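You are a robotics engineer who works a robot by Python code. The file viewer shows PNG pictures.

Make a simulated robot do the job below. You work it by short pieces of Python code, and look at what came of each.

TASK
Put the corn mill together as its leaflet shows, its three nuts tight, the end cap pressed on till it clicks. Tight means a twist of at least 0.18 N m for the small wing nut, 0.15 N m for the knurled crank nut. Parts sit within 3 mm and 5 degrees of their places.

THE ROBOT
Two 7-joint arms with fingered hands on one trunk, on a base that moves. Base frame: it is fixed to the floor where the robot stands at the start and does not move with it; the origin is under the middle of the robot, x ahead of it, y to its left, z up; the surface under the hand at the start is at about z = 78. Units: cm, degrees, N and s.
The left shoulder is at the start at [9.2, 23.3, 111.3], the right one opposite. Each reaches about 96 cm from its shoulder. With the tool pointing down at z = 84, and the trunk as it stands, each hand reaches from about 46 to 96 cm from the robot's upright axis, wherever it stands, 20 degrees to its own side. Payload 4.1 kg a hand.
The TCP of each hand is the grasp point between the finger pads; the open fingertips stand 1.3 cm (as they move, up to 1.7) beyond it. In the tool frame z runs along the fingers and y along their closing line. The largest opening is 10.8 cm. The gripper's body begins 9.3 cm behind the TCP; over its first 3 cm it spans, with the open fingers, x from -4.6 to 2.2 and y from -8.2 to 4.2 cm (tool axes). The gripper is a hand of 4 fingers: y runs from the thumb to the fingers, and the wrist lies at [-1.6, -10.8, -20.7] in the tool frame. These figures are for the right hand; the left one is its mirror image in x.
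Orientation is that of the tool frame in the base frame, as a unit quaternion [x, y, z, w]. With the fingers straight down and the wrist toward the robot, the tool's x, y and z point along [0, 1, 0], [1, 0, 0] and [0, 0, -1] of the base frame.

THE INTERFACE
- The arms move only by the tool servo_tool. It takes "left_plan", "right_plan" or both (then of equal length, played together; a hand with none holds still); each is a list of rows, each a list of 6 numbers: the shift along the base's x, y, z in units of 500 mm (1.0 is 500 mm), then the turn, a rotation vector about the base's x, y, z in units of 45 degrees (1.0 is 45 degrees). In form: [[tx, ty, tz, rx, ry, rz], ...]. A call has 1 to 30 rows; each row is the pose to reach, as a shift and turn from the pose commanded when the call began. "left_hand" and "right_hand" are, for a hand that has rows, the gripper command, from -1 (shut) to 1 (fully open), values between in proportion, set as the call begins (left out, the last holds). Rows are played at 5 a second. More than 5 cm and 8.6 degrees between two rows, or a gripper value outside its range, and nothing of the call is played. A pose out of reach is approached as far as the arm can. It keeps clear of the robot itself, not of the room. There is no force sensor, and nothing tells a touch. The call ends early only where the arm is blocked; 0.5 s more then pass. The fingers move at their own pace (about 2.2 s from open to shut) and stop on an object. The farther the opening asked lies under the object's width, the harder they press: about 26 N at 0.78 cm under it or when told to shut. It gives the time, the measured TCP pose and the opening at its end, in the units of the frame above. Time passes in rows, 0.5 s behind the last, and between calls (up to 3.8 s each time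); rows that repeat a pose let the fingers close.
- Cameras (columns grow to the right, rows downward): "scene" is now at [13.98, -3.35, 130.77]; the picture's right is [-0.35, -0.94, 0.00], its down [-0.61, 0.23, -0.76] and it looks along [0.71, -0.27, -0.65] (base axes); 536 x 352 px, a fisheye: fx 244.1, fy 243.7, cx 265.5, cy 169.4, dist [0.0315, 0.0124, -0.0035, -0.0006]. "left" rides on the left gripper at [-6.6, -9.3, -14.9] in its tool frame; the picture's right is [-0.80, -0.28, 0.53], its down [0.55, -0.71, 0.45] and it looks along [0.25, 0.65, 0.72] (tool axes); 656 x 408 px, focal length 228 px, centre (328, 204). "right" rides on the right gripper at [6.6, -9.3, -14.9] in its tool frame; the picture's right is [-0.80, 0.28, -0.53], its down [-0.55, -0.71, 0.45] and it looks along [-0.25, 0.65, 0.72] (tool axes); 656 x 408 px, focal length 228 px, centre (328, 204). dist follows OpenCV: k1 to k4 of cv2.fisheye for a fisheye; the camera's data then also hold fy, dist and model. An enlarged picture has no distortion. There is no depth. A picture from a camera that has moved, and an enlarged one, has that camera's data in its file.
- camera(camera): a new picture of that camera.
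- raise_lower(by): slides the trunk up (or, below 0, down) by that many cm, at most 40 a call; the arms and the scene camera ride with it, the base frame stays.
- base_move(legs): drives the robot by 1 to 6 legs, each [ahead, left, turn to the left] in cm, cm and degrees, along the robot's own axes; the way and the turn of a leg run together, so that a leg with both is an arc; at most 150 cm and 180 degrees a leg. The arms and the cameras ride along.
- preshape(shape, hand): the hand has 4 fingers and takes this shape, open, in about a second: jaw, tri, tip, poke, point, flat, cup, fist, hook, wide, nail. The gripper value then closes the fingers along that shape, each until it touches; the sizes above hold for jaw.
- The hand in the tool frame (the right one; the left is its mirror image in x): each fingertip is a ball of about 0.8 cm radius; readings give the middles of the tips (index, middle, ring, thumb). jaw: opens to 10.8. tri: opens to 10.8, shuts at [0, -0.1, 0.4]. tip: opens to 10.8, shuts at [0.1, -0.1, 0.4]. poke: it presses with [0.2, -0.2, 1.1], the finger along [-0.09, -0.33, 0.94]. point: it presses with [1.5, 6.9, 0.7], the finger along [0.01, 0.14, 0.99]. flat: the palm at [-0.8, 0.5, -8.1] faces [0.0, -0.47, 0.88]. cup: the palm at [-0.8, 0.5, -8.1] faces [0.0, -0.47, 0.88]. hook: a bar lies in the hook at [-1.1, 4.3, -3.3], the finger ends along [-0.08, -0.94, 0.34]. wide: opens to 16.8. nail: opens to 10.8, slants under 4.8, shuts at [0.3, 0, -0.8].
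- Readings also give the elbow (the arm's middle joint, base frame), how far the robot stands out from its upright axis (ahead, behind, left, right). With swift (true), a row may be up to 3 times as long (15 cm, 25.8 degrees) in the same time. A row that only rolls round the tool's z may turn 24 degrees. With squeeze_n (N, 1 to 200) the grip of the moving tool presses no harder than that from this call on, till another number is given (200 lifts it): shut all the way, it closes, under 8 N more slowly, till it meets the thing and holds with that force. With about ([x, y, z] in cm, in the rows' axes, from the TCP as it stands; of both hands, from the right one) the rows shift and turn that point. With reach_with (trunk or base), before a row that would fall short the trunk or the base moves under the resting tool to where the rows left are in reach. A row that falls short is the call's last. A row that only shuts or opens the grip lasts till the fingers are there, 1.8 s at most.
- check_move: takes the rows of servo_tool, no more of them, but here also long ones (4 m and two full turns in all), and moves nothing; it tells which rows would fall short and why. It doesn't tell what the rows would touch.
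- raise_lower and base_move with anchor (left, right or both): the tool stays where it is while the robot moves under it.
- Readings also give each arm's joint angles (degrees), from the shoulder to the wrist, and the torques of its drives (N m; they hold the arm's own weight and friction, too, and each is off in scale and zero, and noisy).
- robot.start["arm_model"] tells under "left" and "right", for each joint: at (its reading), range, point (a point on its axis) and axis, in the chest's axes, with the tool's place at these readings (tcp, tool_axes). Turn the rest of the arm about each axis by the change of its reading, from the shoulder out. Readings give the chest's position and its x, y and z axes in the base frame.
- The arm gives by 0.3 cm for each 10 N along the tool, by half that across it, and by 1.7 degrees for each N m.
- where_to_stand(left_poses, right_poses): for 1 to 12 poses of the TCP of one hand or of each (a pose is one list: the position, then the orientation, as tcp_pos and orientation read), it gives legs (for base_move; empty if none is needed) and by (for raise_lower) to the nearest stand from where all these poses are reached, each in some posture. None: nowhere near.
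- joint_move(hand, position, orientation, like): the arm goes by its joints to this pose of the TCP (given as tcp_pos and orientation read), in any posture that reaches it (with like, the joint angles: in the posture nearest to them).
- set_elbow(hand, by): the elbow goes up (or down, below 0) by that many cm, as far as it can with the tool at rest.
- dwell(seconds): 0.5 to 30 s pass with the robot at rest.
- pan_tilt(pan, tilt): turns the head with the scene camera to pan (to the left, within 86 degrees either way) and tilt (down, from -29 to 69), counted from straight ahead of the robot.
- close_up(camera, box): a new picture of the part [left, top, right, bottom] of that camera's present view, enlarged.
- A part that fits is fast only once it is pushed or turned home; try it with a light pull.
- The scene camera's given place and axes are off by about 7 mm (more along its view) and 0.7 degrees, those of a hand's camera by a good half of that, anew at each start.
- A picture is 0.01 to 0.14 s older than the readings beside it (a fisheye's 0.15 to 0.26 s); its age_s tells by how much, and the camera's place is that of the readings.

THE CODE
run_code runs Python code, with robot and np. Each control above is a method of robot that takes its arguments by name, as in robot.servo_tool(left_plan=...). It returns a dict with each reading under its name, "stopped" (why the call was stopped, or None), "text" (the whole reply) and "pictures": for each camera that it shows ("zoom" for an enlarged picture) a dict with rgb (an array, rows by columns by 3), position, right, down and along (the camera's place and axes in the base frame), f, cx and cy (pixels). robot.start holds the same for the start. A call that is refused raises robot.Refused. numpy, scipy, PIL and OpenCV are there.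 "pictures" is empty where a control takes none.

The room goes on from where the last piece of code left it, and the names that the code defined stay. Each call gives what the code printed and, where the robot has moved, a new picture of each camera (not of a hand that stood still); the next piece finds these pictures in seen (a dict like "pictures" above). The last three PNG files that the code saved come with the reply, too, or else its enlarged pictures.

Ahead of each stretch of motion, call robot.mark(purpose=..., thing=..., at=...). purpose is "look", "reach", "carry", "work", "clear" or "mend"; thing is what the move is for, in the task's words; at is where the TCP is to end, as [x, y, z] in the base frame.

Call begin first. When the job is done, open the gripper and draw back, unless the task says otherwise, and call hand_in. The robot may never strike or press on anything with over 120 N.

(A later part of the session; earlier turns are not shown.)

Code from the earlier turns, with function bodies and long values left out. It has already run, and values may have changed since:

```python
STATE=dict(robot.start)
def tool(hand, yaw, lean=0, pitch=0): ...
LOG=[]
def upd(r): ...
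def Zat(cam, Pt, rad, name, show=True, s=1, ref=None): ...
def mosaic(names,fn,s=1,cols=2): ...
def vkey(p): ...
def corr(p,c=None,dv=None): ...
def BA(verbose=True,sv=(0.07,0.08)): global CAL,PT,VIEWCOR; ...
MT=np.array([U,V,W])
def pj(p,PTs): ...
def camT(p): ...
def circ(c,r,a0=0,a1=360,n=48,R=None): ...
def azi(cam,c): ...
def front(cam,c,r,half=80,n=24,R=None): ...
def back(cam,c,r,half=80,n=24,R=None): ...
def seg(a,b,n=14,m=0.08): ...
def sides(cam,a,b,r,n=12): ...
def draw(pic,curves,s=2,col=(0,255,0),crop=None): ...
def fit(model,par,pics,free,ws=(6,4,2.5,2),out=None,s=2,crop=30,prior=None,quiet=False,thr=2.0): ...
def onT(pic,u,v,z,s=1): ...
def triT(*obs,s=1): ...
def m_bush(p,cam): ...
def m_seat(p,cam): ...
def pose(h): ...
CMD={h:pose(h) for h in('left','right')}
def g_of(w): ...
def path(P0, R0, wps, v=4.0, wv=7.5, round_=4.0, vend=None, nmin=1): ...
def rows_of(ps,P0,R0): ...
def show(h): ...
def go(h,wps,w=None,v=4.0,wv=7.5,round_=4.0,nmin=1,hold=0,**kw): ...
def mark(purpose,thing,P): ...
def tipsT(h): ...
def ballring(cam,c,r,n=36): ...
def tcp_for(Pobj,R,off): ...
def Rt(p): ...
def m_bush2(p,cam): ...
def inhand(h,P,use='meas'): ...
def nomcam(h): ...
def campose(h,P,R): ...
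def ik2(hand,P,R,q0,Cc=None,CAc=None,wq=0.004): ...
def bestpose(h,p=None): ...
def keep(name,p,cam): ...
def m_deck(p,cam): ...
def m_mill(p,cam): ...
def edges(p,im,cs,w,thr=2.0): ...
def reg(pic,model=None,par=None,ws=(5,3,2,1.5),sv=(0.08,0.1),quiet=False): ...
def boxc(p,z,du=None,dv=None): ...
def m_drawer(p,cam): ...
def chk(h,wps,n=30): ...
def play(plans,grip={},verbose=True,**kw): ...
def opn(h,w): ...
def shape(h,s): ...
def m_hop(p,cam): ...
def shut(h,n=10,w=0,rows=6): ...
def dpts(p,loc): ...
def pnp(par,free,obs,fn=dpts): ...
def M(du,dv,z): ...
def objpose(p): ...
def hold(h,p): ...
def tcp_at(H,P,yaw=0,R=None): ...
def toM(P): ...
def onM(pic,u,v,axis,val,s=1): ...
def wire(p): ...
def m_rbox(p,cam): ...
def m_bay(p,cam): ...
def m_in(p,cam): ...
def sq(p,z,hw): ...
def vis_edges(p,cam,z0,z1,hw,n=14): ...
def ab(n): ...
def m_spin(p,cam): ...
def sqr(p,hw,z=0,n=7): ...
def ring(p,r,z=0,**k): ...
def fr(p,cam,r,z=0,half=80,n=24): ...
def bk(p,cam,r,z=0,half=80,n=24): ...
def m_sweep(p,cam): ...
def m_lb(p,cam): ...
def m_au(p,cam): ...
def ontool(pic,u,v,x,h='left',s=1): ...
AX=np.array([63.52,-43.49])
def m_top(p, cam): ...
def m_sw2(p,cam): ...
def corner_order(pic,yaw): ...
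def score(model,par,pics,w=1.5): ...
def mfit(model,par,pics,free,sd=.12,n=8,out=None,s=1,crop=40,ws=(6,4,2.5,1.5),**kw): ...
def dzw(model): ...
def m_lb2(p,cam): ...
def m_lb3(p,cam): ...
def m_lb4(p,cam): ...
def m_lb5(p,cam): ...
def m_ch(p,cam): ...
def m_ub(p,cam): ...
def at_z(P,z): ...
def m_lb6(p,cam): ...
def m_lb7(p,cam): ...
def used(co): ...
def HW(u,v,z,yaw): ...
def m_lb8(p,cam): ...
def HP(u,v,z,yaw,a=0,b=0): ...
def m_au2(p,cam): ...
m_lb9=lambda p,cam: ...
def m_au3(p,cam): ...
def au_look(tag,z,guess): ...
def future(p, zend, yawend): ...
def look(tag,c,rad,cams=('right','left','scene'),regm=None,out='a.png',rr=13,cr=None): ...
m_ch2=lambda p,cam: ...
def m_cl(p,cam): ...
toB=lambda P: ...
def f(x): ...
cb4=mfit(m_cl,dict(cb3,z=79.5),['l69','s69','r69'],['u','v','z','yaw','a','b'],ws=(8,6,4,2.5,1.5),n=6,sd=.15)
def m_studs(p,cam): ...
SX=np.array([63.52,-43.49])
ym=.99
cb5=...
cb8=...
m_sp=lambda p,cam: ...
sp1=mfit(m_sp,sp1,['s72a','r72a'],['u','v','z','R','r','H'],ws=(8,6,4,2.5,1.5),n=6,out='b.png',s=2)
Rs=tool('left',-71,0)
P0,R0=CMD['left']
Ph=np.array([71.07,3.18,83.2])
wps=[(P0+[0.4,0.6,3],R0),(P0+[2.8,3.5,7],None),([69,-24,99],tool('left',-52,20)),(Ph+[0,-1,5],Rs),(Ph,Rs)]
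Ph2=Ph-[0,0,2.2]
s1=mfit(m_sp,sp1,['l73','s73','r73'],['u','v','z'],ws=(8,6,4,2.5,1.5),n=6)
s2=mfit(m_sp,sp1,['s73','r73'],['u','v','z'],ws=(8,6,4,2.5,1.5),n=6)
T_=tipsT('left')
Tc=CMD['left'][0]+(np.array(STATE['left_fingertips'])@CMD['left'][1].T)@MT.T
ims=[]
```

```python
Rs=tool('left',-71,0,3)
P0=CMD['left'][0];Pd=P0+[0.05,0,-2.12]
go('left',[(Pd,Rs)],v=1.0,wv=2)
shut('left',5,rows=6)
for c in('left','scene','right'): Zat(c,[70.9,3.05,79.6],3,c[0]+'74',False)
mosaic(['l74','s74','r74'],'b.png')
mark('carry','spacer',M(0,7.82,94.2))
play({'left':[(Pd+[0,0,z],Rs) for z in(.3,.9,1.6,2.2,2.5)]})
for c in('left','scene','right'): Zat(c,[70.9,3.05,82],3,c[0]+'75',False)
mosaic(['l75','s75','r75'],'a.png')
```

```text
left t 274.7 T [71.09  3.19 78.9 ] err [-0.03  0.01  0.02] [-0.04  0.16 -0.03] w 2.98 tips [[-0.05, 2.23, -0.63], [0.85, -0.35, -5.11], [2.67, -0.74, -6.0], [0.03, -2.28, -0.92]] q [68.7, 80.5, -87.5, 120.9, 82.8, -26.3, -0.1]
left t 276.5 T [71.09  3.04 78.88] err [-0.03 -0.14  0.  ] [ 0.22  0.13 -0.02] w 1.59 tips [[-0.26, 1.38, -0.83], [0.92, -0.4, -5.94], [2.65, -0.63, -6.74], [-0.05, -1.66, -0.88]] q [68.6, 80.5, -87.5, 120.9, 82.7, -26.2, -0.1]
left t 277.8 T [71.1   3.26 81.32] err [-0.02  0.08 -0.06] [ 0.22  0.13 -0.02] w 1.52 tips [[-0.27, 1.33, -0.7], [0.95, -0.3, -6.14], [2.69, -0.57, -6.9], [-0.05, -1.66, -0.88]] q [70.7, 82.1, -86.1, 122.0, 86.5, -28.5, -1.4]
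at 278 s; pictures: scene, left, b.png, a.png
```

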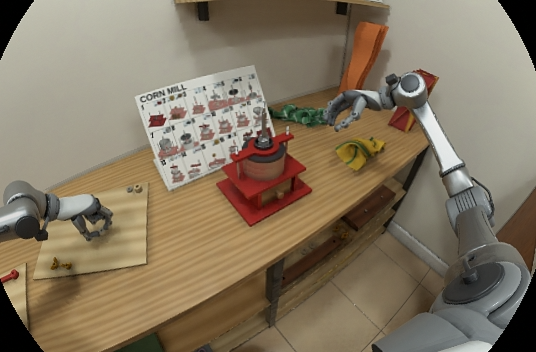

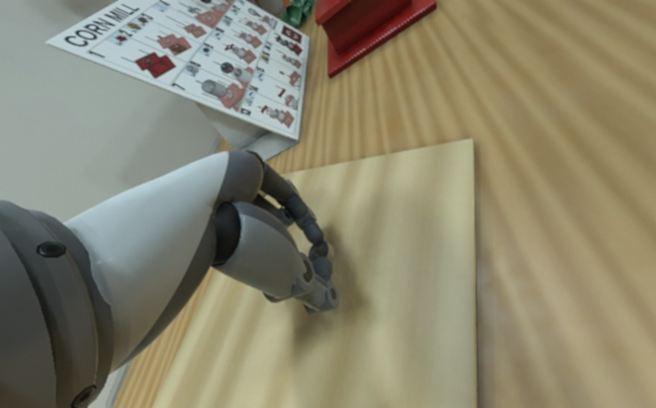

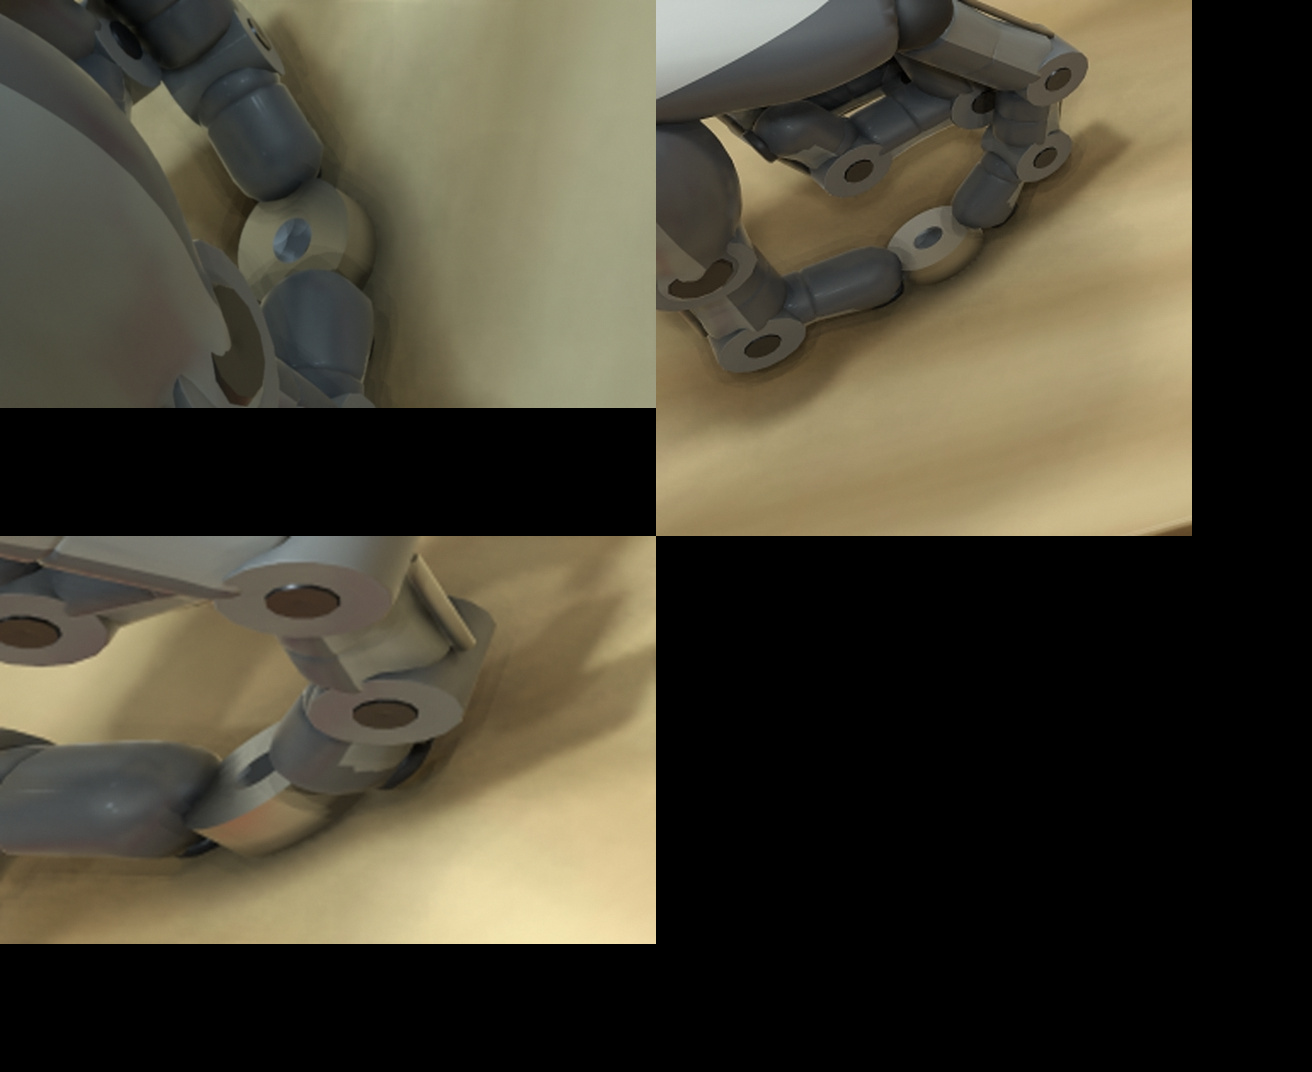

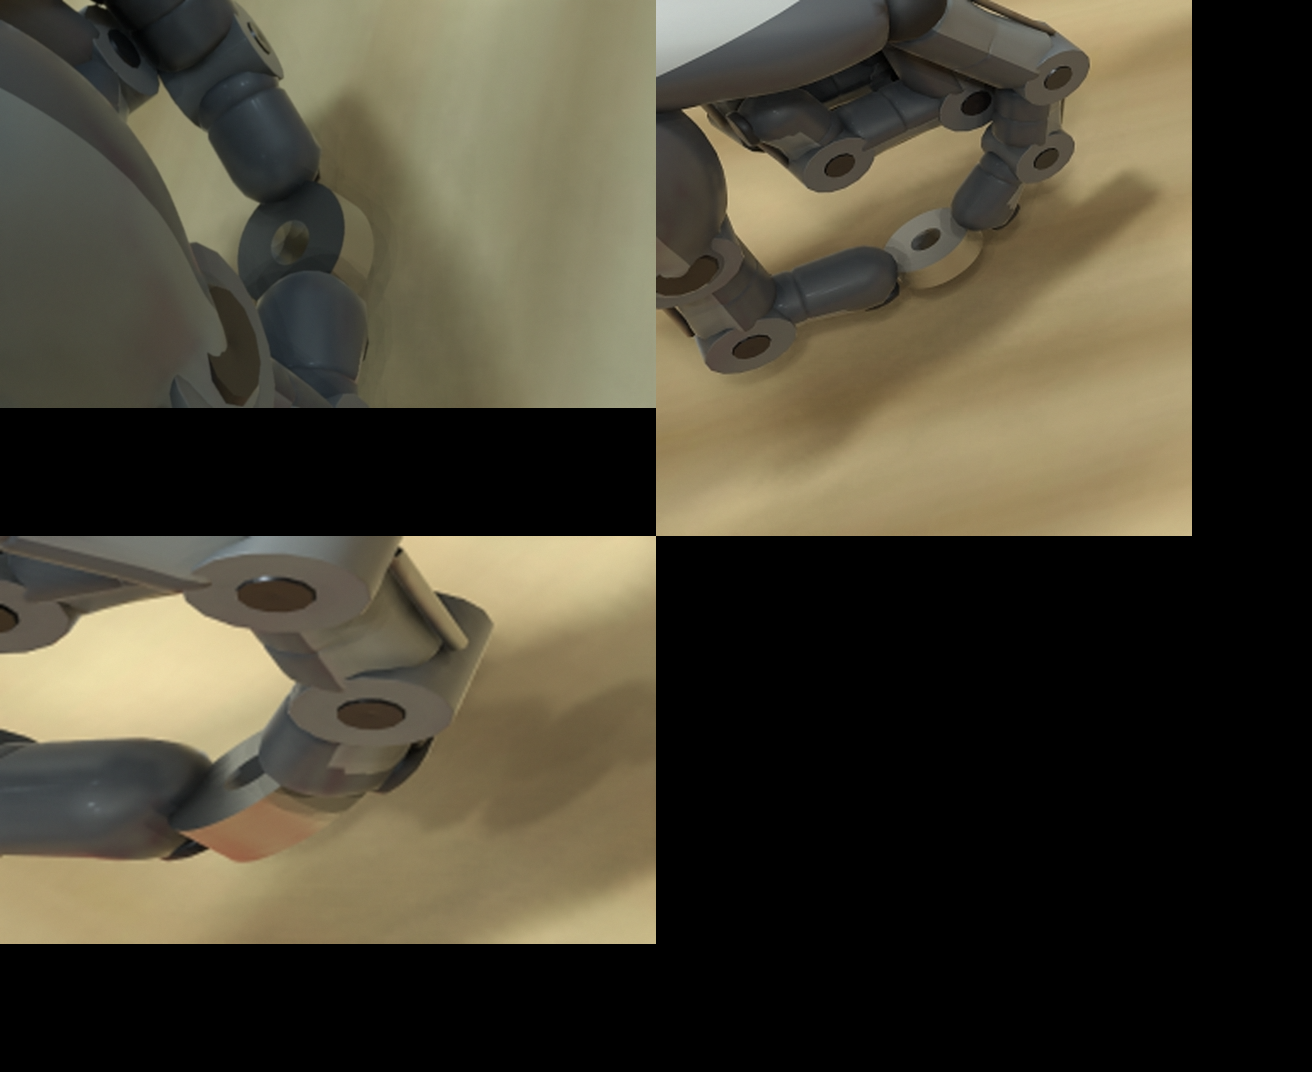

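```python
def m_sp2(p,cam):
    # spacer in the nail pinch: only arcs that face away from the pinch line
    y=p['py'];o=[ring(p,p['r'],n=18)]
    d=np.degrees(np.arctan2(cam[1]-p['v'],cam[0]-p['u']))
    for a in(y+90,y-90):
        o+=[ring(p,p['R'],n=12,a0=a-45,a1=a+45)]
        if np.cos(np.radians(a-d))>0: 
            lo,hi=max(-45,((d-a+180)%360-180)-75),min(45,((d-a+180)%360-180)+75);o+=[ring(p,p['R'],-p['H'],n=12,a0=a+lo,a1=a+hi)]
    return o
s3=mfit(m_sp2,dict(s1,u=70.9,v=3.05,z=82.05,a=0,b=0,py=-71,r=.35),['l75','s75','r75'],['u','v','z'],ws=(10,8,6,4,2.5,1.5),n=8)
H=hold('left',dict(s3,yaw=0));print(H[0])
SL=M(0,7.82,0)[:2];SR=M(0,-7.82,0)[:2]
wps=[HP(70.5,1,88,0),HP(66,-22,99.5,0),HP(*SL,100.2,0),HP(*SL,97.9,0)]
chk('left',wps)
go('left',wps,v=3.6,round_=3)
def stud_look(tag,S,z,guess,model=m_sp2,free=('u','v','z','a','b'),rad=2.6,zs=(94.3,96.3)):
    look(tag,[*S,z],rad,out=None)
    pics=[c+tag for c in'rls']
    a=mfit(model,guess,pics,list(free),ws=(10,8,6,4,2.5,1.5),sd=.12,n=10)
    ms=lambda p,cam:sides(cam,[p['u'],p['v'],zs[0]],[p['u'],p['v'],zs[1]],.29,14)
    s=mfit(ms,dict(u=S[0],v=S[1]),[pics[0],pics[2]],['u','v'],ws=(8,5,3,1.5),sd=.04,n=4)
    mosaic([draw(n,model(a,camT(corr(n)))+ms(s,camT(corr(n))),1) for n in pics],'a.png')
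    print('bottom',dpts(a,[[0,0,-a['H']]]),'stud',round(s['u'],2),round(s['v'],2));return a,s
s4,t_=stud_look('76',SL,97,dict(s3,u=SL[0],v=SL[1],z=97.9))
```

```text
{'u': 70.86, 'v': 3.38, 'z': 81.97} scores [0.38, 0.37, 0.32, 0.28]
[-0.18 -0.24 -0.61]
7 rows: every row is in reach
left t 282.2 T [ 63.55 -35.93  97.18] err [-0.09 -0.06 -0.13] [ 0.08 -0.17 -0.13] w 0.0 tips [[-0.3, 0.48, -0.72], [0.86, -0.41, -5.58], [2.75, -0.85, -6.45], [-0.17, -0.72, -0.91]] q [96.8, 36.6, -80.4, 107.7, 72.2, -50.5, 45.2]
r76 [ 0.09  0.04 -0.01  0.01  0.11 -0.04] l76 [-0.01 -0.02  0.32  0.15  0.01 -0.02] s76 [-0.12  0.01 -0.05  0.   -0.01  0.05] 
{'u': 63.36, 'v': -35.32, 'z': 97.81, 'a': -11.74, 'b': -17.71} scores [0.19, 0.17, 0.17, 0.17]
{'u': 63.38, 'v': -35.69} scores [0.88, 0.88, 0.88, 0.88]
bottom [[ 63.6  -35.49  97.07]] stud 63.38 -35.69
at 282 s; pictures: scene, left, a.png
```

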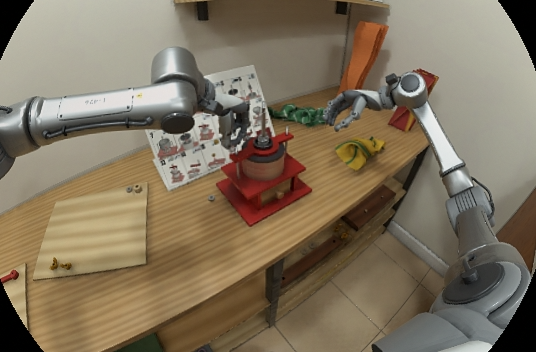

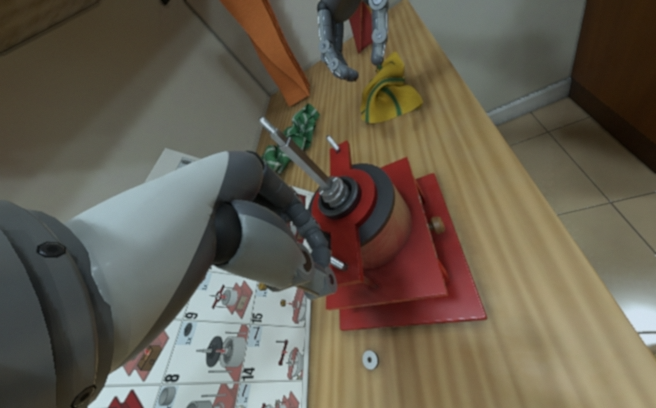

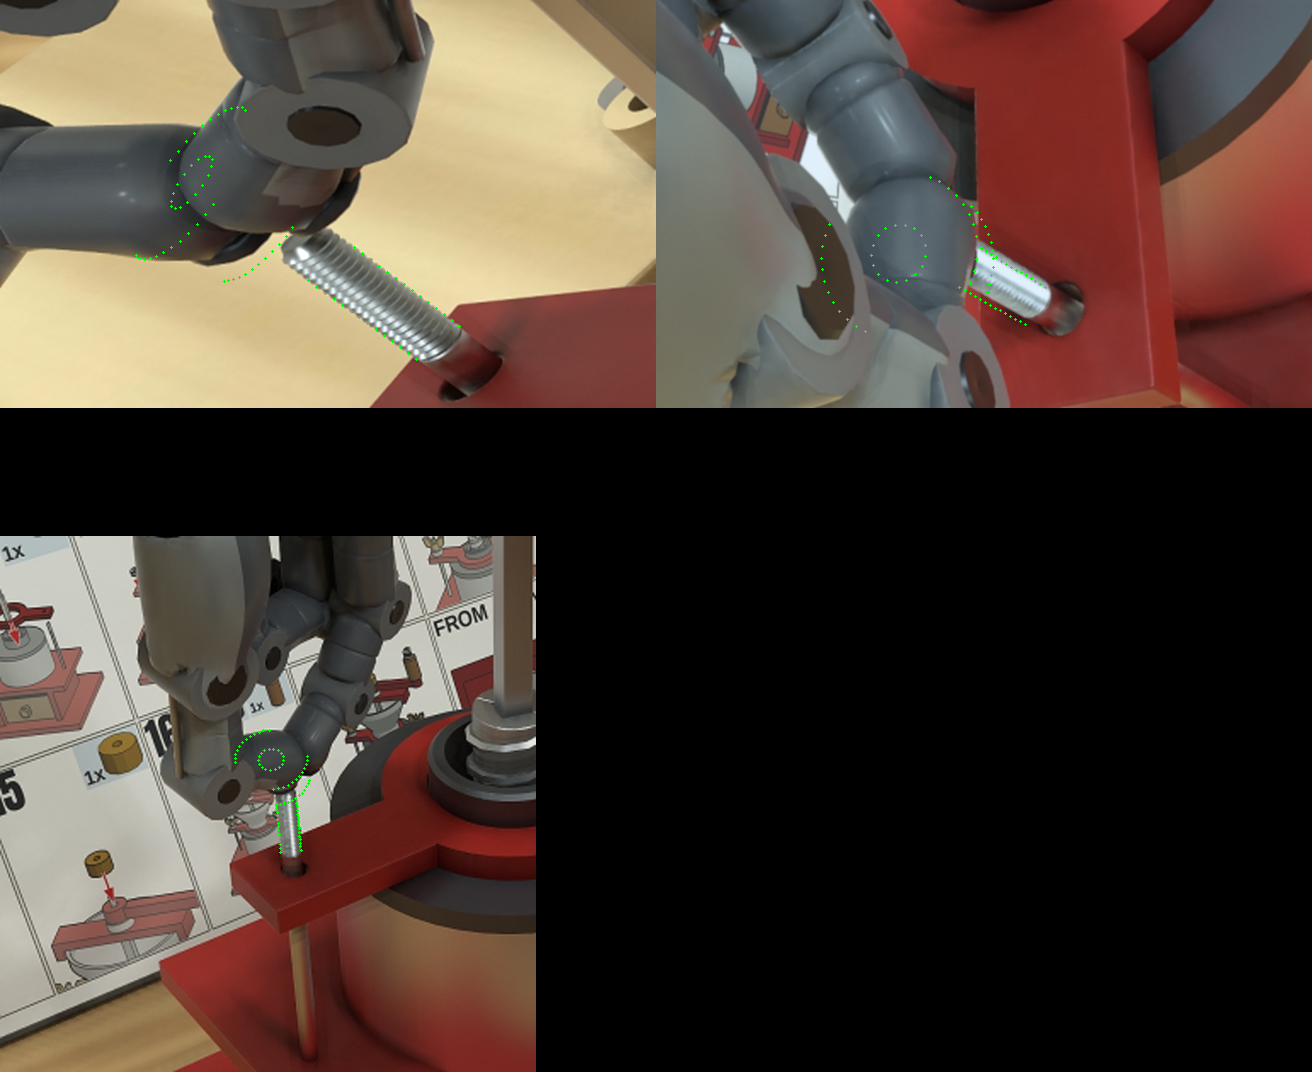

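```python
keep('L76',seen['left'],'left');q=onT('L76',370,360,78.8);print(q,toM(q))
for c in('left','scene'): Zat(c,q,2.5,c[0]+'77',False)
s5=mfit(m_sp,dict(sp1,u=q[0],v=q[1],z=78.8),['l77','s77'],['u','v','z'],ws=(10,8,6,4,2.5,1.5),n=6)
s5=fit(m_sp,s5,['l77','s77'],['u','v','z','R','r','H'],ws=(2.5,1.5),out='a.png',s=2)
print(toM([s5['u'],s5['v'],0]))
print('base plate corners',[toM(onT('L76',*uv,79.3)) for uv in((340,329),(485,318))],'deck',[toM(onT('L76',*uv,86.29)) for uv in((327,307),(446,295))])
for c in('right','left'): Zat(c,tipsT('left')[[0,3]].mean(0)-[0,0,.3],2.2,c[0]+'77n',False)
mosaic(['r77n','l77n'],'b.png')
```

```text
[ 68.41 -29.11  78.8 ] [ 5.14 14.29 78.8 ]
{'u': 68.66, 'v': -29.14, 'z': 78.35} scores [0.57, 0.57, 0.57, 0.57]
{'u': 68.68, 'v': -29.14, 'z': 78.32, 'R': 1.0, 'r': 0.35, 'H': 0.79} med px 0.05
[ 5.41 14.26  0.  ]
base plate corners [array([ 9.19, 10.56, 79.3 ]), array([-9.08, 10.72, 79.3 ])] deck [array([ 6.83,  9.01, 86.29]), array([-6.75,  9.44, 86.29])]
at 282 s; pictures: a.png, b.png
```

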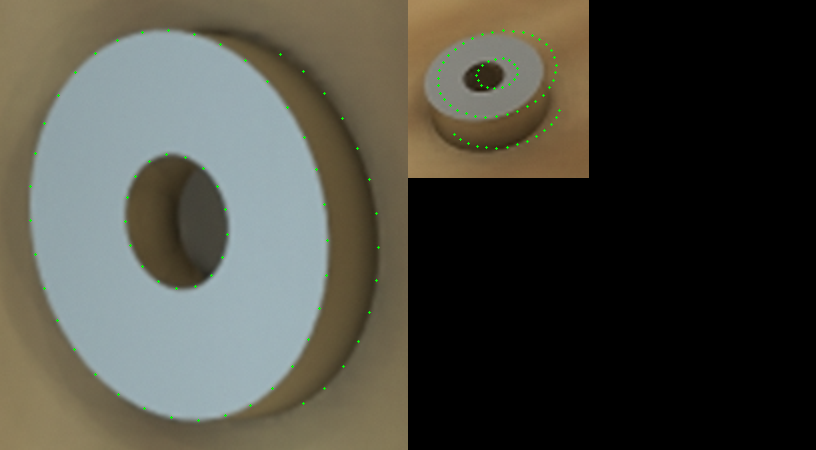

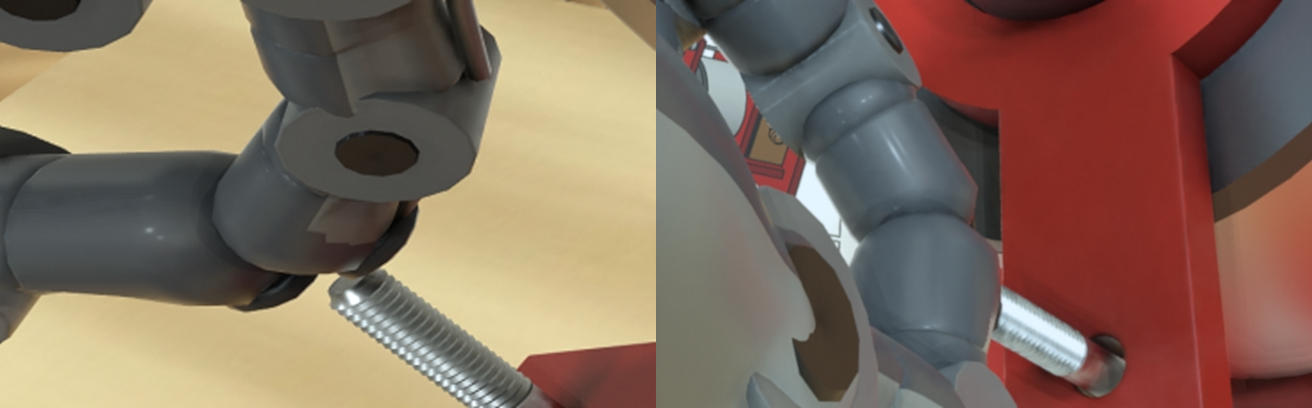

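```python
print(STATE['left_fingertips'])
for nm,uv in(('th tip',(315,278)),('th back',(245,308)),('th low',(280,305)),('ix tip',(343,275)),('ix back',(415,205)),('ix low',(385,262))):
    print(nm,[ontool('r77n',*uv,x_).round(2) for x_ in(-.25,-.6)])
T_=tipsT('left');ims=[]
for c in('scene','right'): Zat(c,T_[[0,3]].mean(0)-[0,0,.3],1.6,c[0]+'77n',False)
P_,R_=pose('left');tl=lambda L:P_+(np.array(L,float)@R_.T)@MT.T
grid=[tl(seg([-.25,-1.5,z],[-.25,1.5,z],31,0)) for z in(-.8,0,.2)]+[tl(seg([-.25,y,-1.5],[-.25,y,.5],21,0)) for y in(-.72,.48)]
for n in('s77n','r77n'):
    c=camT(corr(n));ims.append(draw(n,[ballring(c,T_[0],.8),ballring(c,T_[3],.8)]+grid,2))
mosaic(ims,'a.png')
```

```text
[[-0.3, 0.48, -0.72], [0.86, -0.41, -5.58], [2.75, -0.85, -6.45], [-0.17, -0.72, -0.91]]
th tip [array([-0.25, -0.34,  0.25]), array([-0.6 ,  0.02,  0.05])]
th back [array([-0.25, -1.21,  0.29]), array([-0.6 , -0.83,  0.1 ])]
th low [array([-0.25, -0.91,  0.41]), array([-0.6 , -0.54,  0.21])]
ix tip [array([-0.25, -0.1 ,  0.33]), array([-0.6 ,  0.26,  0.13])]
ix back [array([-0.25,  1.21, -0.16]), array([-0.6 ,  1.56, -0.35])]
ix low [array([-0.25,  0.37,  0.36]), array([-0.6 ,  0.72,  0.16])]
at 282 s; pictures: none, as the robot has not moved
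```

```python
print(len(ims),[i.size for i in ims]);mosaic(ims,'c.png');print('ok')
```

```text
2 [(1072, 1072), (1312, 816)]
ok
at 282 s; pictures: none, as the robot has not moved
```

View /workdir/runs/start0/c.png

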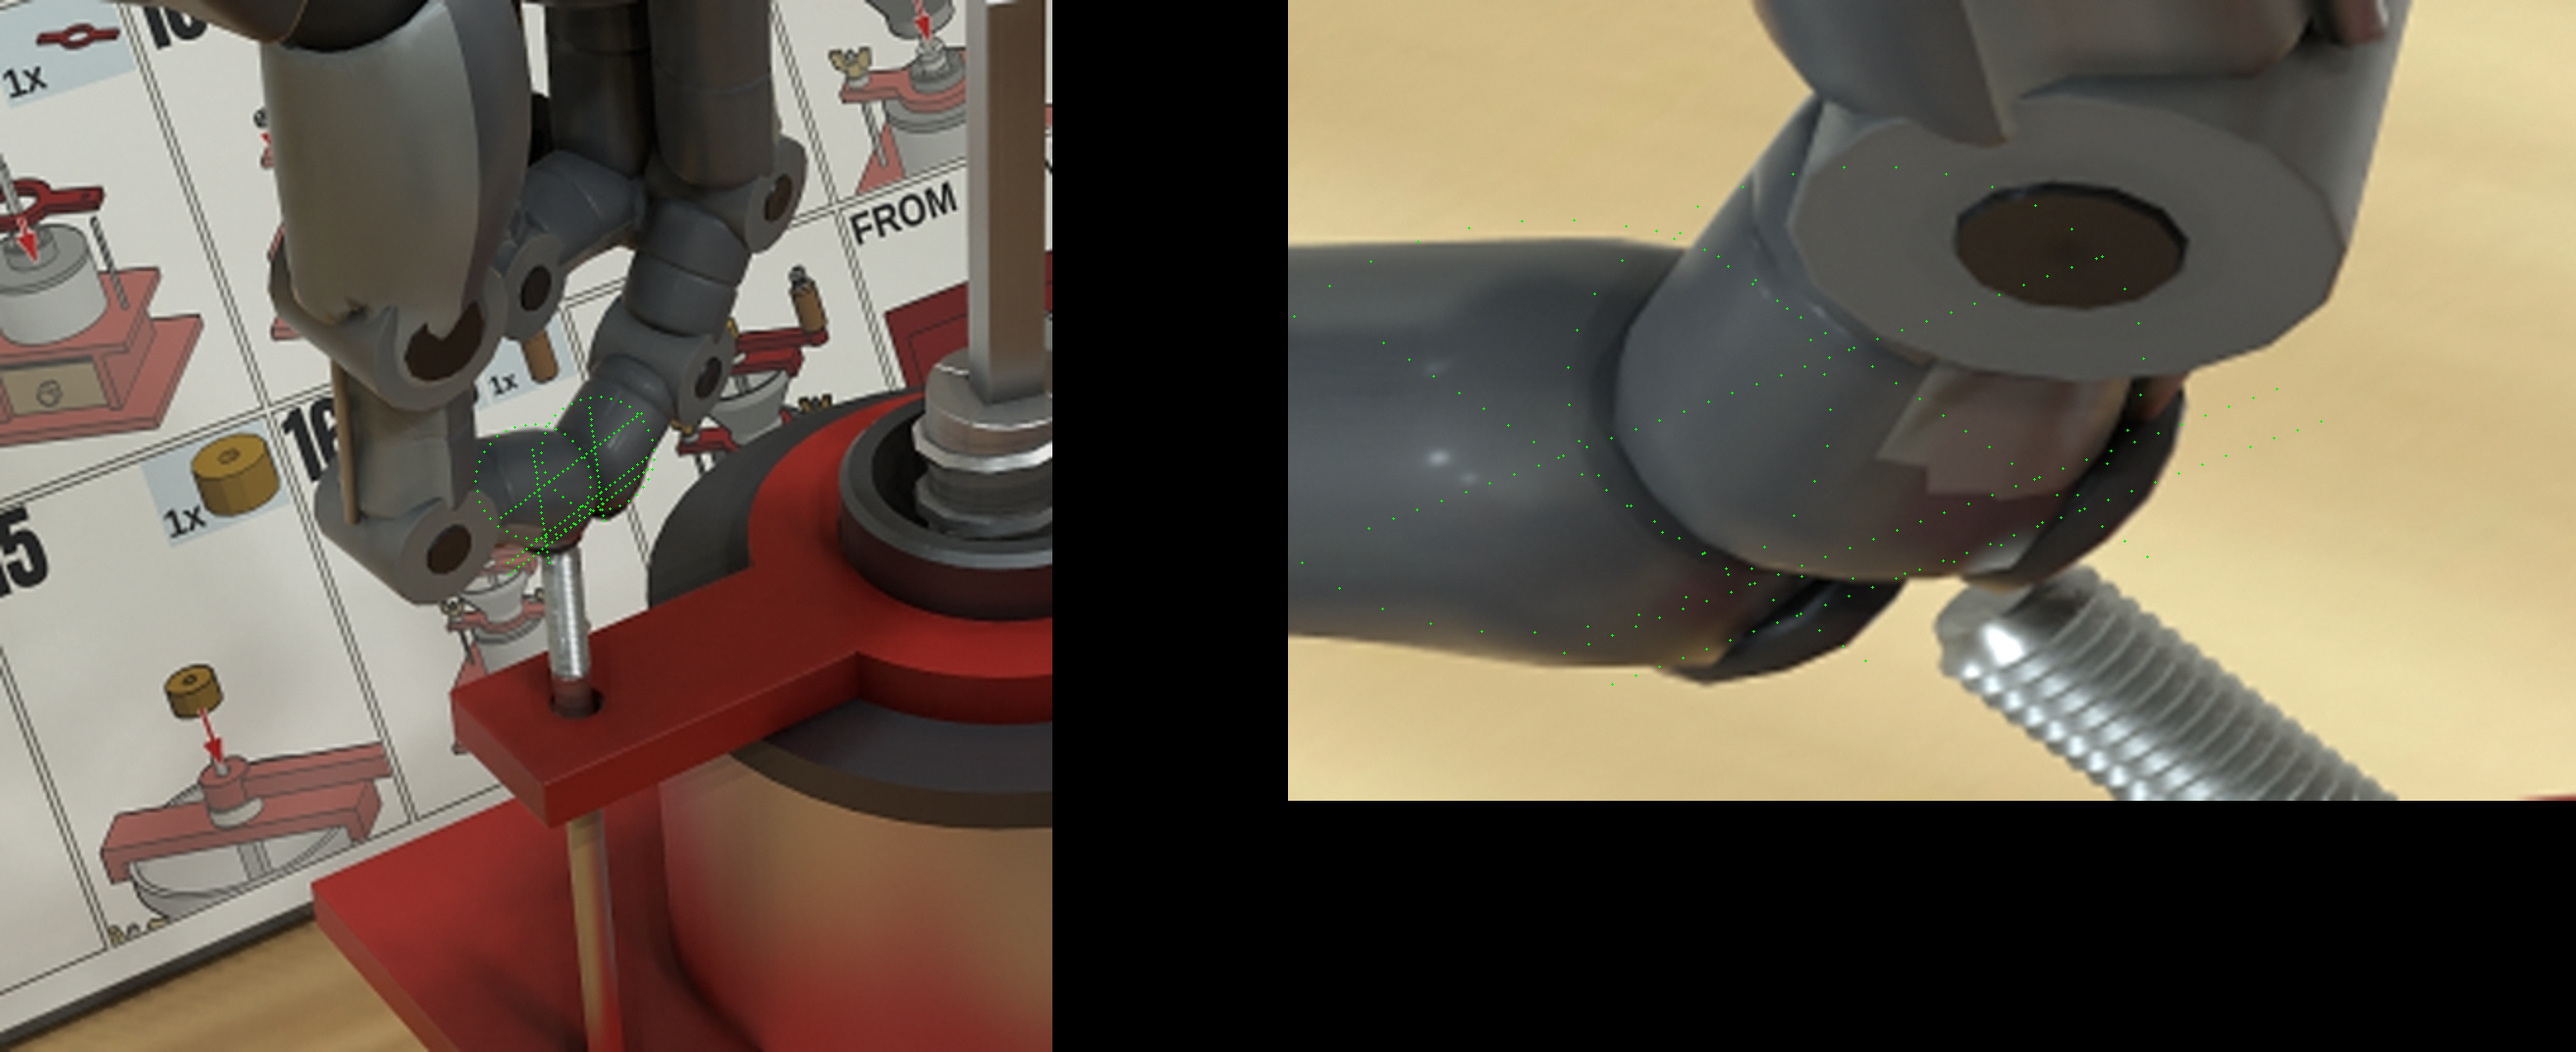

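```python
res={}
for tag,z in(('74',79.6),('75',82.05)):
    best=mfit(m_sp2,dict(s1,u=70.95,v=3.1,z=z,a=0,b=0,py=-71,r=.35),['l'+tag,'s'+tag],['u','v','z','a','b'],ws=(12,8,6,4,2.5,1.5),n=16,sd=.15);res[tag]=best
ims=[draw(n+t,m_sp2(res[t],camT(corr(n+t))),2,crop=150) for t in('74','75') for n in'ls']
mosaic(ims,'a.png')
for t,c in(('74',-4),('75',-3)): pass
print([ (l[0],l[1]['left'][0]) for l in LOG[-5:]])
for t,l in(('74',LOG[-3]),('75',LOG[-2])):
    P_,R_=l[1]['left'];p=res[t];print(t,R_.T@((np.array([p['u'],p['v'],p['z']])-P_)@MT),R_.T@(Rt(p)[:,2]@MT))
```

```text
{'u': 71.02, 'v': 3.15, 'z': 79.37, 'a': -0.64, 'b': -0.73} scores [0.65, 0.65, 0.65, 0.65]
{'u': 71.16, 'v': 3.15, 'z': 81.52, 'a': -1.69, 'b': -0.3} scores [0.51, 0.51, 0.51, 0.51]
[(273.6, array([70.82,  3.05, 80.97])), (274.7, array([71.09,  3.19, 78.9 ])), (276.5, array([71.09,  3.04, 78.88])), (277.8, array([71.1 ,  3.26, 81.32])), (282.2, array([ 63.55, -35.93,  97.18]))]
74 [-0.03 -0.11 -0.5 ] [-0.01  0.03 -1.  ]
75 [ 0.02  0.13 -0.19] [ 0.    0.02 -1.  ]
at 282 s; pictures: a.png
```

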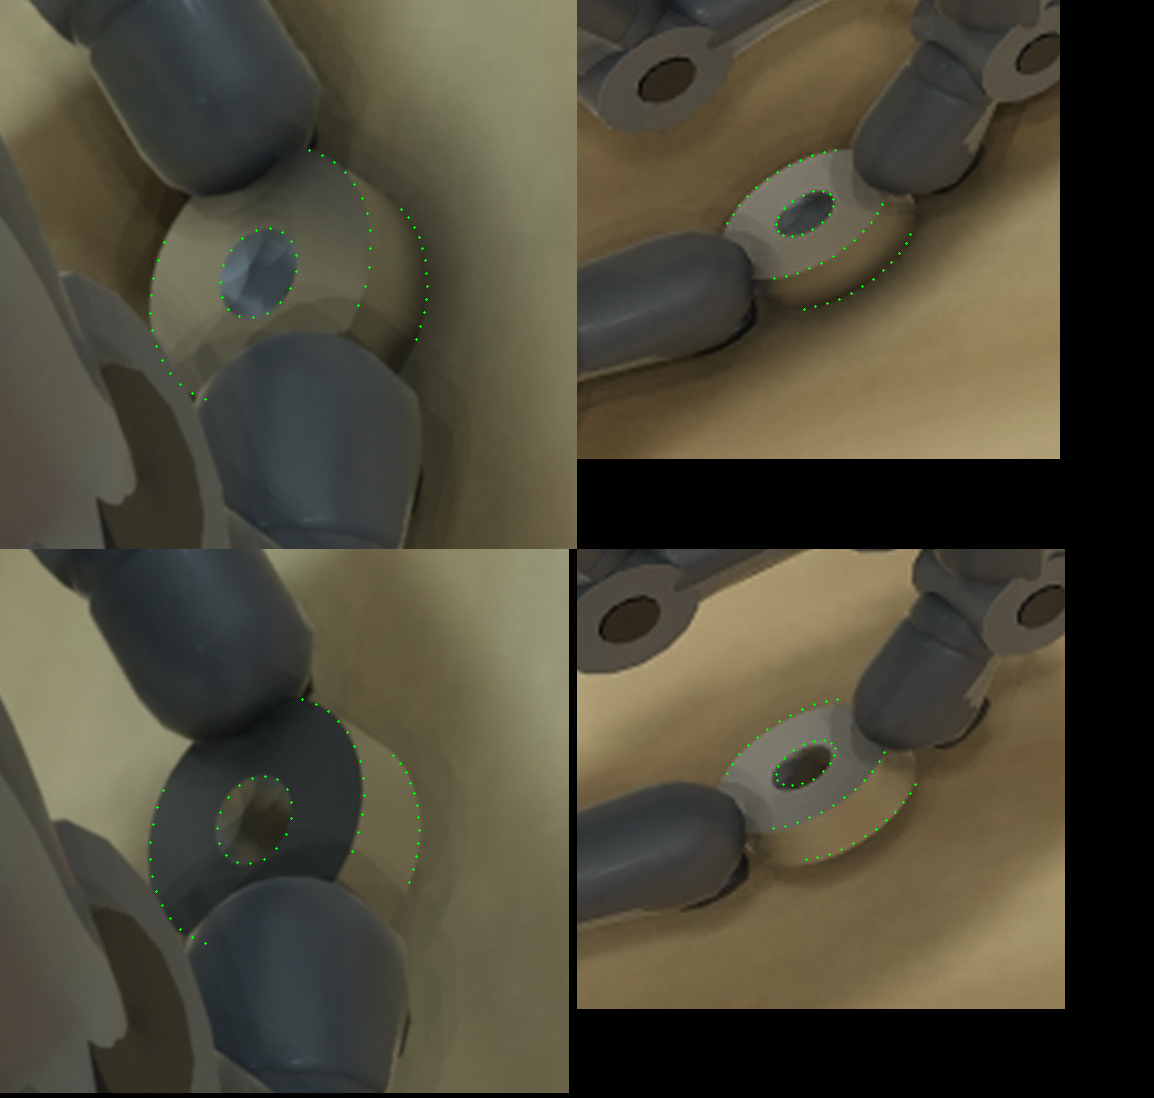

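```python
Rs=tool('left',-18,0,3)
q=np.array([68.45,-29.1,80.2]);P0=CMD['left'][0]
wps=[(P0+[1,2,1.5],None),([68,-28.5,96],tool('left',-35,0,3)),(q+[0,.3,8],Rs),(q,Rs)]
chk('left',wps+[(q-[0,0,2.4],Rs)])
mark('mend','spacer',q-[0,0,2.3])
go('left',wps,w=3.0,v=3,round_=2)
for c in('left','scene'): Zat(c,[68.45,-29.1,79.3],2.6,c[0]+'78',False)
s6=mfit(m_sp,dict(sp1,u=68.45,v=-29.1,z=78.8,r=.35),['l78','s78'],['u','v','z'],ws=(12,8,6,4,2.5,1.5),n=10,sd=.15)
print('in hand',inhand('left',[s6['u'],s6['v'],s6['z']]))
for zt in(78.7,78.8,78.9):
    a=fit(m_sp,dict(s6,z=zt),['l78'],['u','v'],ws=(10,6,4,2.5,1.5),quiet=True);print(zt,inhand('left',[a['u'],a['v'],zt]))
mosaic([draw(n,m_sp(s6,camT(corr(n))),1) for n in('l78','s78')],'a.png')
```

```text
6 rows: every row is in reach
left t 285.3 T [ 68.41 -28.96  80.16] err [-0.04  0.14 -0.04] [ 0.12  0.15 -0.19] w 3.15 tips [[-0.06, 2.29, -0.75], [0.92, -0.41, -5.11], [2.7, -0.82, -5.94], [-0.07, -2.32, -0.92]] q [83.8, 30.7, -94.0, 108.5, 39.4, -76.1, 105.4]
{'u': 68.45, 'v': -28.77, 'z': 78.62} scores [0.41, 0.39, 0.22, 0.22]
in hand [ 0.2  -0.1   1.54]
78.7 [ 0.16 -0.15  1.45]
78.8 [ 0.12 -0.21  1.35]
78.9 [ 0.08 -0.27  1.25]
at 285 s; pictures: scene, left, a.png
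```

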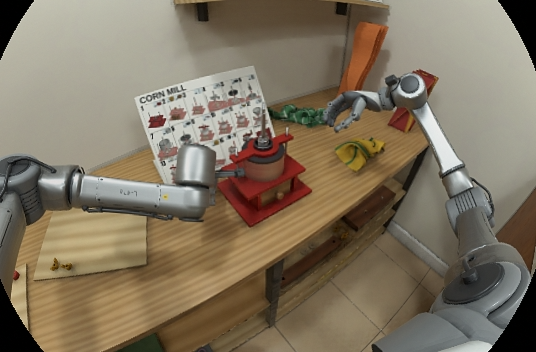

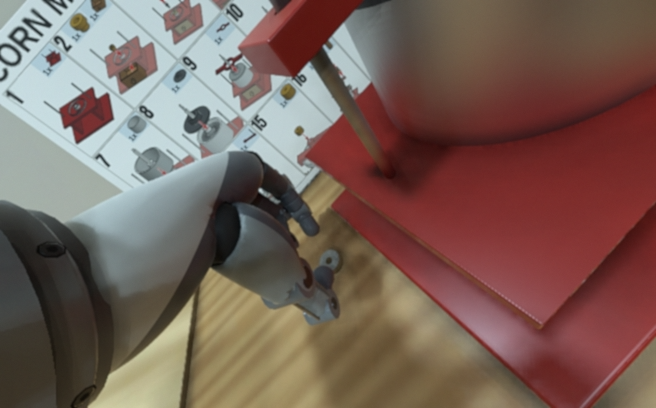

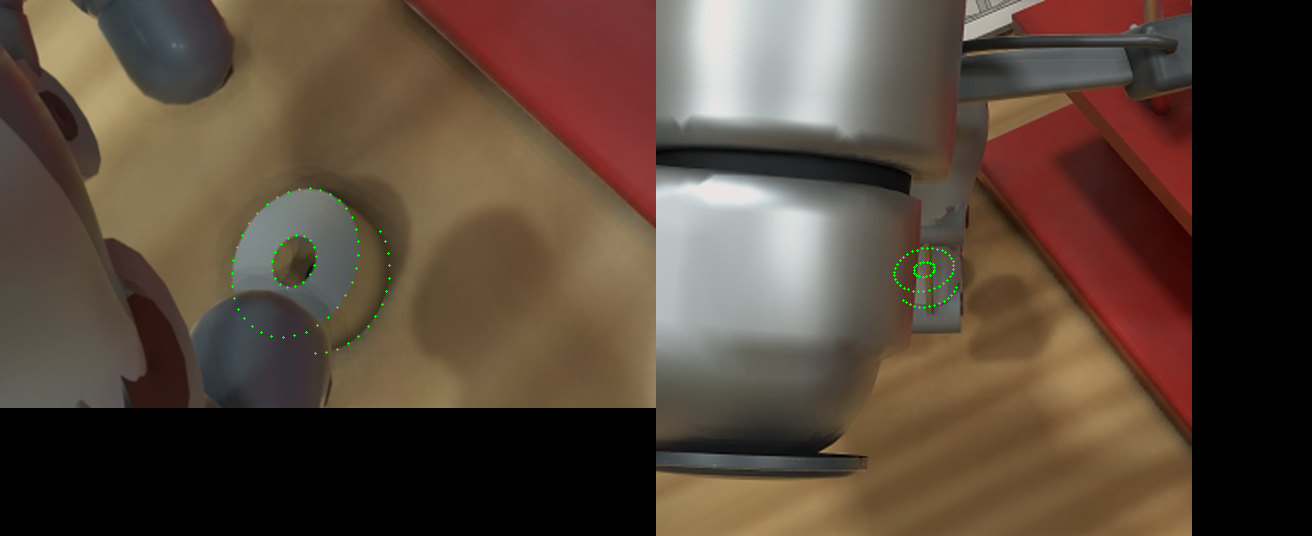

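```python
a=fit(m_sp,dict(s6,z=78.75),['l78'],['u','v'],ws=(10,6,4,2.5,1.5),quiet=True)
tg=tcp_for([a['u'],a['v'],78.75],Rs,[-.12,-.08,-.8]);d=tg-pose('left')[0];print(d)
Pd=CMD['left'][0]+[d[0],d[1],0];Pd[2]=77.8
go('left',[(at_z(Pd,79.4),Rs),(Pd,Rs)],v=.9,round_=.3)
print(STATE['left_joint torques'])
Zat('left',[68.4,-28.9,78.8],2.6,'l79',False)
a=mfit(m_sp,a,['l79'],['u','v'],ws=(12,8,6,4,2.5,1.5),n=6,out='a.png',s=2,crop=150);print(inhand('left',[a['u'],a['v'],a['z']]))
```

```text
[ 0.09  0.25 -2.2 ]
left t 286.8 T [ 68.57 -28.89  78.01] err [ 0.03 -0.04  0.21] [-0.12  0.23 -0.19] w 3.16 tips [[-0.06, 2.29, -0.75], [0.92, -0.41, -5.11], [2.7, -0.82, -5.94], [0.0, -2.34, -1.02]] q [81.6, 30.0, -94.9, 106.9, 36.9, -75.0, 105.5]
[21.85, 7.34, 7.88, 0.11, -1.02, 0.2, 0.22]
{'u': 68.42, 'v': -28.9} scores [0.68, 0.68, 0.68, 0.68]
[-0.06 -0.11 -0.75]
at 287 s; pictures: scene, left, a.png
```

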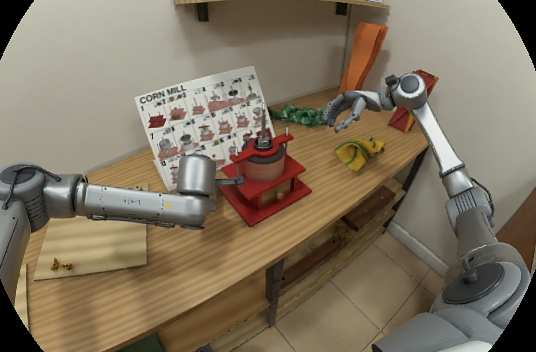

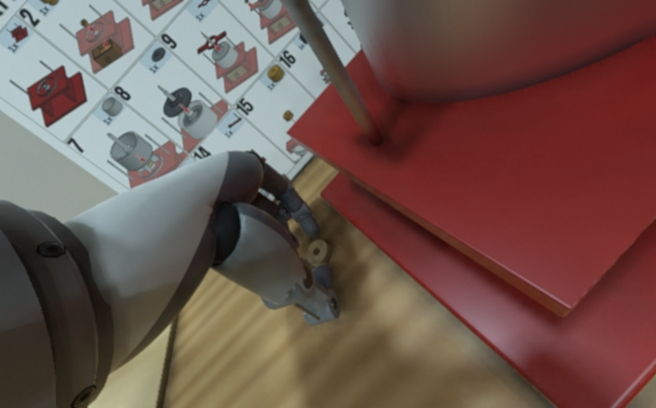

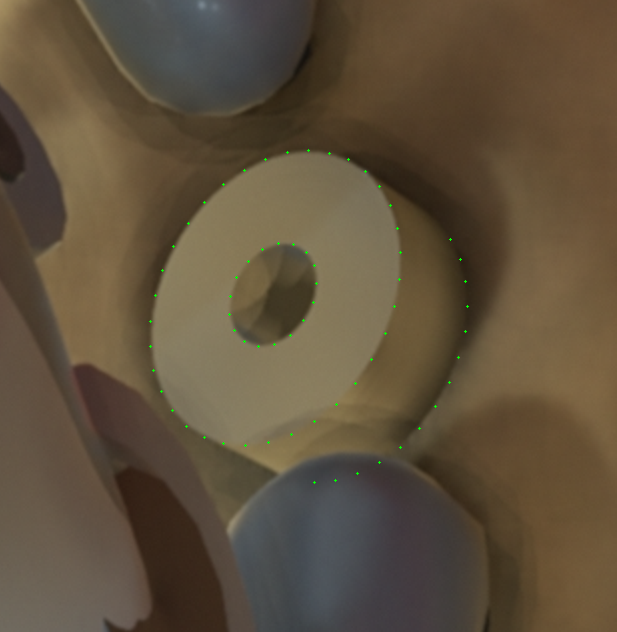

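```python
shut('left',4,rows=5)
def sp_in(tag,rad=1.9,off=(-.1,-.1,-.6),model=m_sp2,par=None):
    P_,R_=pose('left');c=P_+MT@(R_@np.array(off));Zat('left',c,rad,tag,False)
    y=np.degrees(np.arctan2(*(MT@R_[:,1])[[1,0]]))
    a=mfit(model,dict(par or sp1,u=c[0],v=c[1],z=c[2],a=0,b=0,py=y,r=.35),[tag],['u','v','z'],ws=(16,12,8,6,4,2.5,1.5),n=8,sd=.12)
    print(tag,'in hand',inhand('left',[a['u'],a['v'],a['z']]));return a,draw(tag,model(a,camT(corr(tag))),1)
a1,i1=sp_in('l80')
P0=CMD['left'][0]
play({'left':[(P0+[0,0,z],Rs) for z in(.4,1.0,1.8,2.6,3.0)]})
a2,i2=sp_in('l81')
mosaic([i1,i2],'a.png')
```

```text
left t 288.5 T [ 68.57 -28.9   77.96] err [ 0.03 -0.05  0.16] [-0.12  0.06 -0.3 ] w 1.84 tips [[-0.25, 1.53, -0.78], [0.89, -0.39, -5.72], [2.78, -0.65, -6.58], [-0.06, -1.58, -1.03]] q [81.5, 30.0, -95.0, 107.0, 36.6, -75.1, 105.7]
{'u': 68.5, 'v': -28.84, 'z': 78.56} scores [0.66, 0.66, 0.66, 0.66]
l80 in hand [ 0.03 -0.05 -0.6 ]
left t 290.0 T [ 68.53 -28.94  80.75] err [-0.01 -0.08 -0.05] [ 0.04  0.23 -0.19] w 0.8 tips [[-0.31, 1.06, -0.73], [0.95, -0.49, -5.39], [2.7, -0.79, -6.27], [-0.21, -1.2, -0.88]] q [84.1, 31.2, -93.7, 108.9, 39.7, -76.0, 105.1]
{'u': 68.37, 'v': -28.76, 'z': 80.62} scores [0.28, 0.16, 0.16, 0.13]
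l81 in hand [ 0.12 -0.21  0.12]
at 290 s; pictures: scene, left, a.png
```

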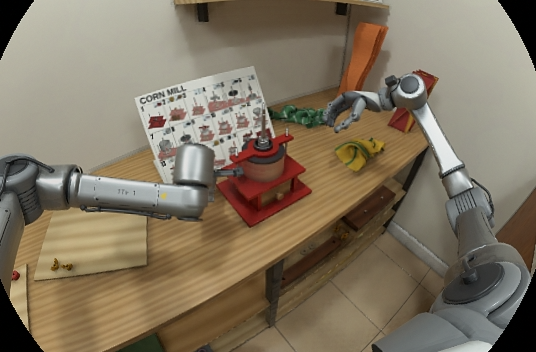

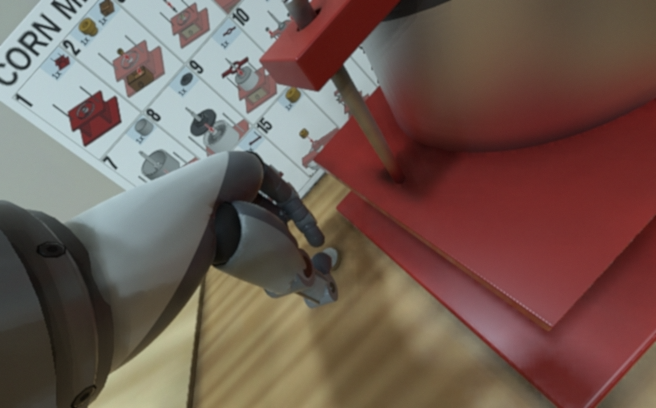

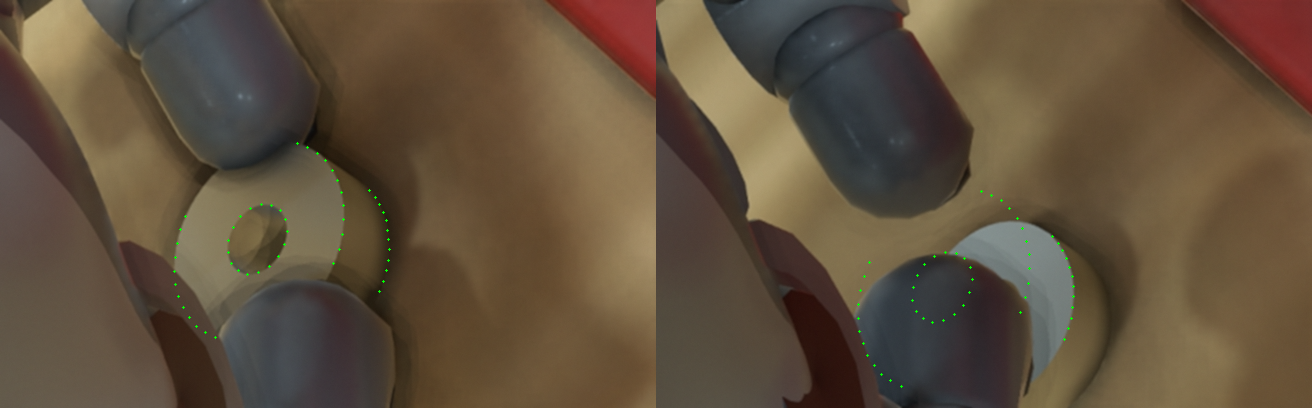

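```python
P0=CMD['left'][0]
play({'left':[(P0+[0,0,z],Rs) for z in(-.1,-.3,-.6,-.8,-.9)]},{'left':2.9})
Zat('left',[68.45,-28.9,78.8],2.6,'l82',False)
a=mfit(m_sp,dict(a,u=68.45,v=-28.87,z=78.7),['l82'],['u','v'],ws=(12,8,6,4,2.5,1.5),n=8,out='b.png',s=1,crop=150)
tg=tcp_for([a['u'],a['v'],78.7],Rs,[-.12,-.05,-.7]);d=tg-pose('left')[0];print(d)
assert np.hypot(*d[:2])<.6 and STATE['left_width']>2.6
Pd=CMD['left'][0]+[d[0],d[1],0];Pd[2]=77.8
go('left',[(at_z(Pd,79.3),Rs),(Pd,Rs)],v=.9,round_=.3)
shut('left',2,rows=10)
for k in range(3):
    w0=STATE['left_width']
    if w0<1.7: break
    upd(robot.dwell(seconds=.5));print(STATE['left_width'],STATE['left_fingertips'])
    if STATE['left_width']>w0-.04: break
a1,i1=sp_in('l83');i1.save('a.png')
```

```text
left t 291.2 T [ 68.68 -28.8   79.92] err [0.14 0.05 0.02] [ 0.12  0.15 -0.19] w 2.89 tips [[-0.14, 2.25, -0.69], [0.89, -0.39, -5.06], [2.62, -0.79, -6.04], [-0.05, -2.3, -0.96]] q [83.3, 30.9, -94.1, 108.3, 38.8, -75.7, 105.2]
{'u': 68.59, 'v': -28.62} scores [0.15, 0.13, 0.13, 0.13]
[ 0.03  0.26 -1.92]
left t 292.6 T [ 68.36 -28.65  78.  ] err [-0.21 -0.06  0.2 ] [-0.04  0.15 -0.19] w 2.98 tips [[-0.14, 2.25, -0.69], [0.89, -0.39, -5.06], [2.62, -0.79, -6.04], [-0.02, -2.1, -1.0]] q [81.3, 30.4, -94.9, 107.4, 36.5, -75.0, 105.5]
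left t 294.8 T [ 68.51 -28.61  77.85] err [-0.06 -0.02  0.05] [-0.04  0.15 -0.19] w 1.35 tips [[-0.39, 1.13, -0.9], [0.9, -0.45, -5.37], [2.68, -0.74, -6.43], [-0.04, -1.41, -1.02]] q [81.2, 30.4, -95.0, 107.3, 36.2, -75.0, 105.6]
{'u': 68.57, 'v': -28.65, 'z': 78.3} scores [0.15, 0.14, 0.14, 0.14]
l83 in hand [-0.02  0.08 -0.45]
at 295 s; pictures: scene, left, b.png, a.png
```

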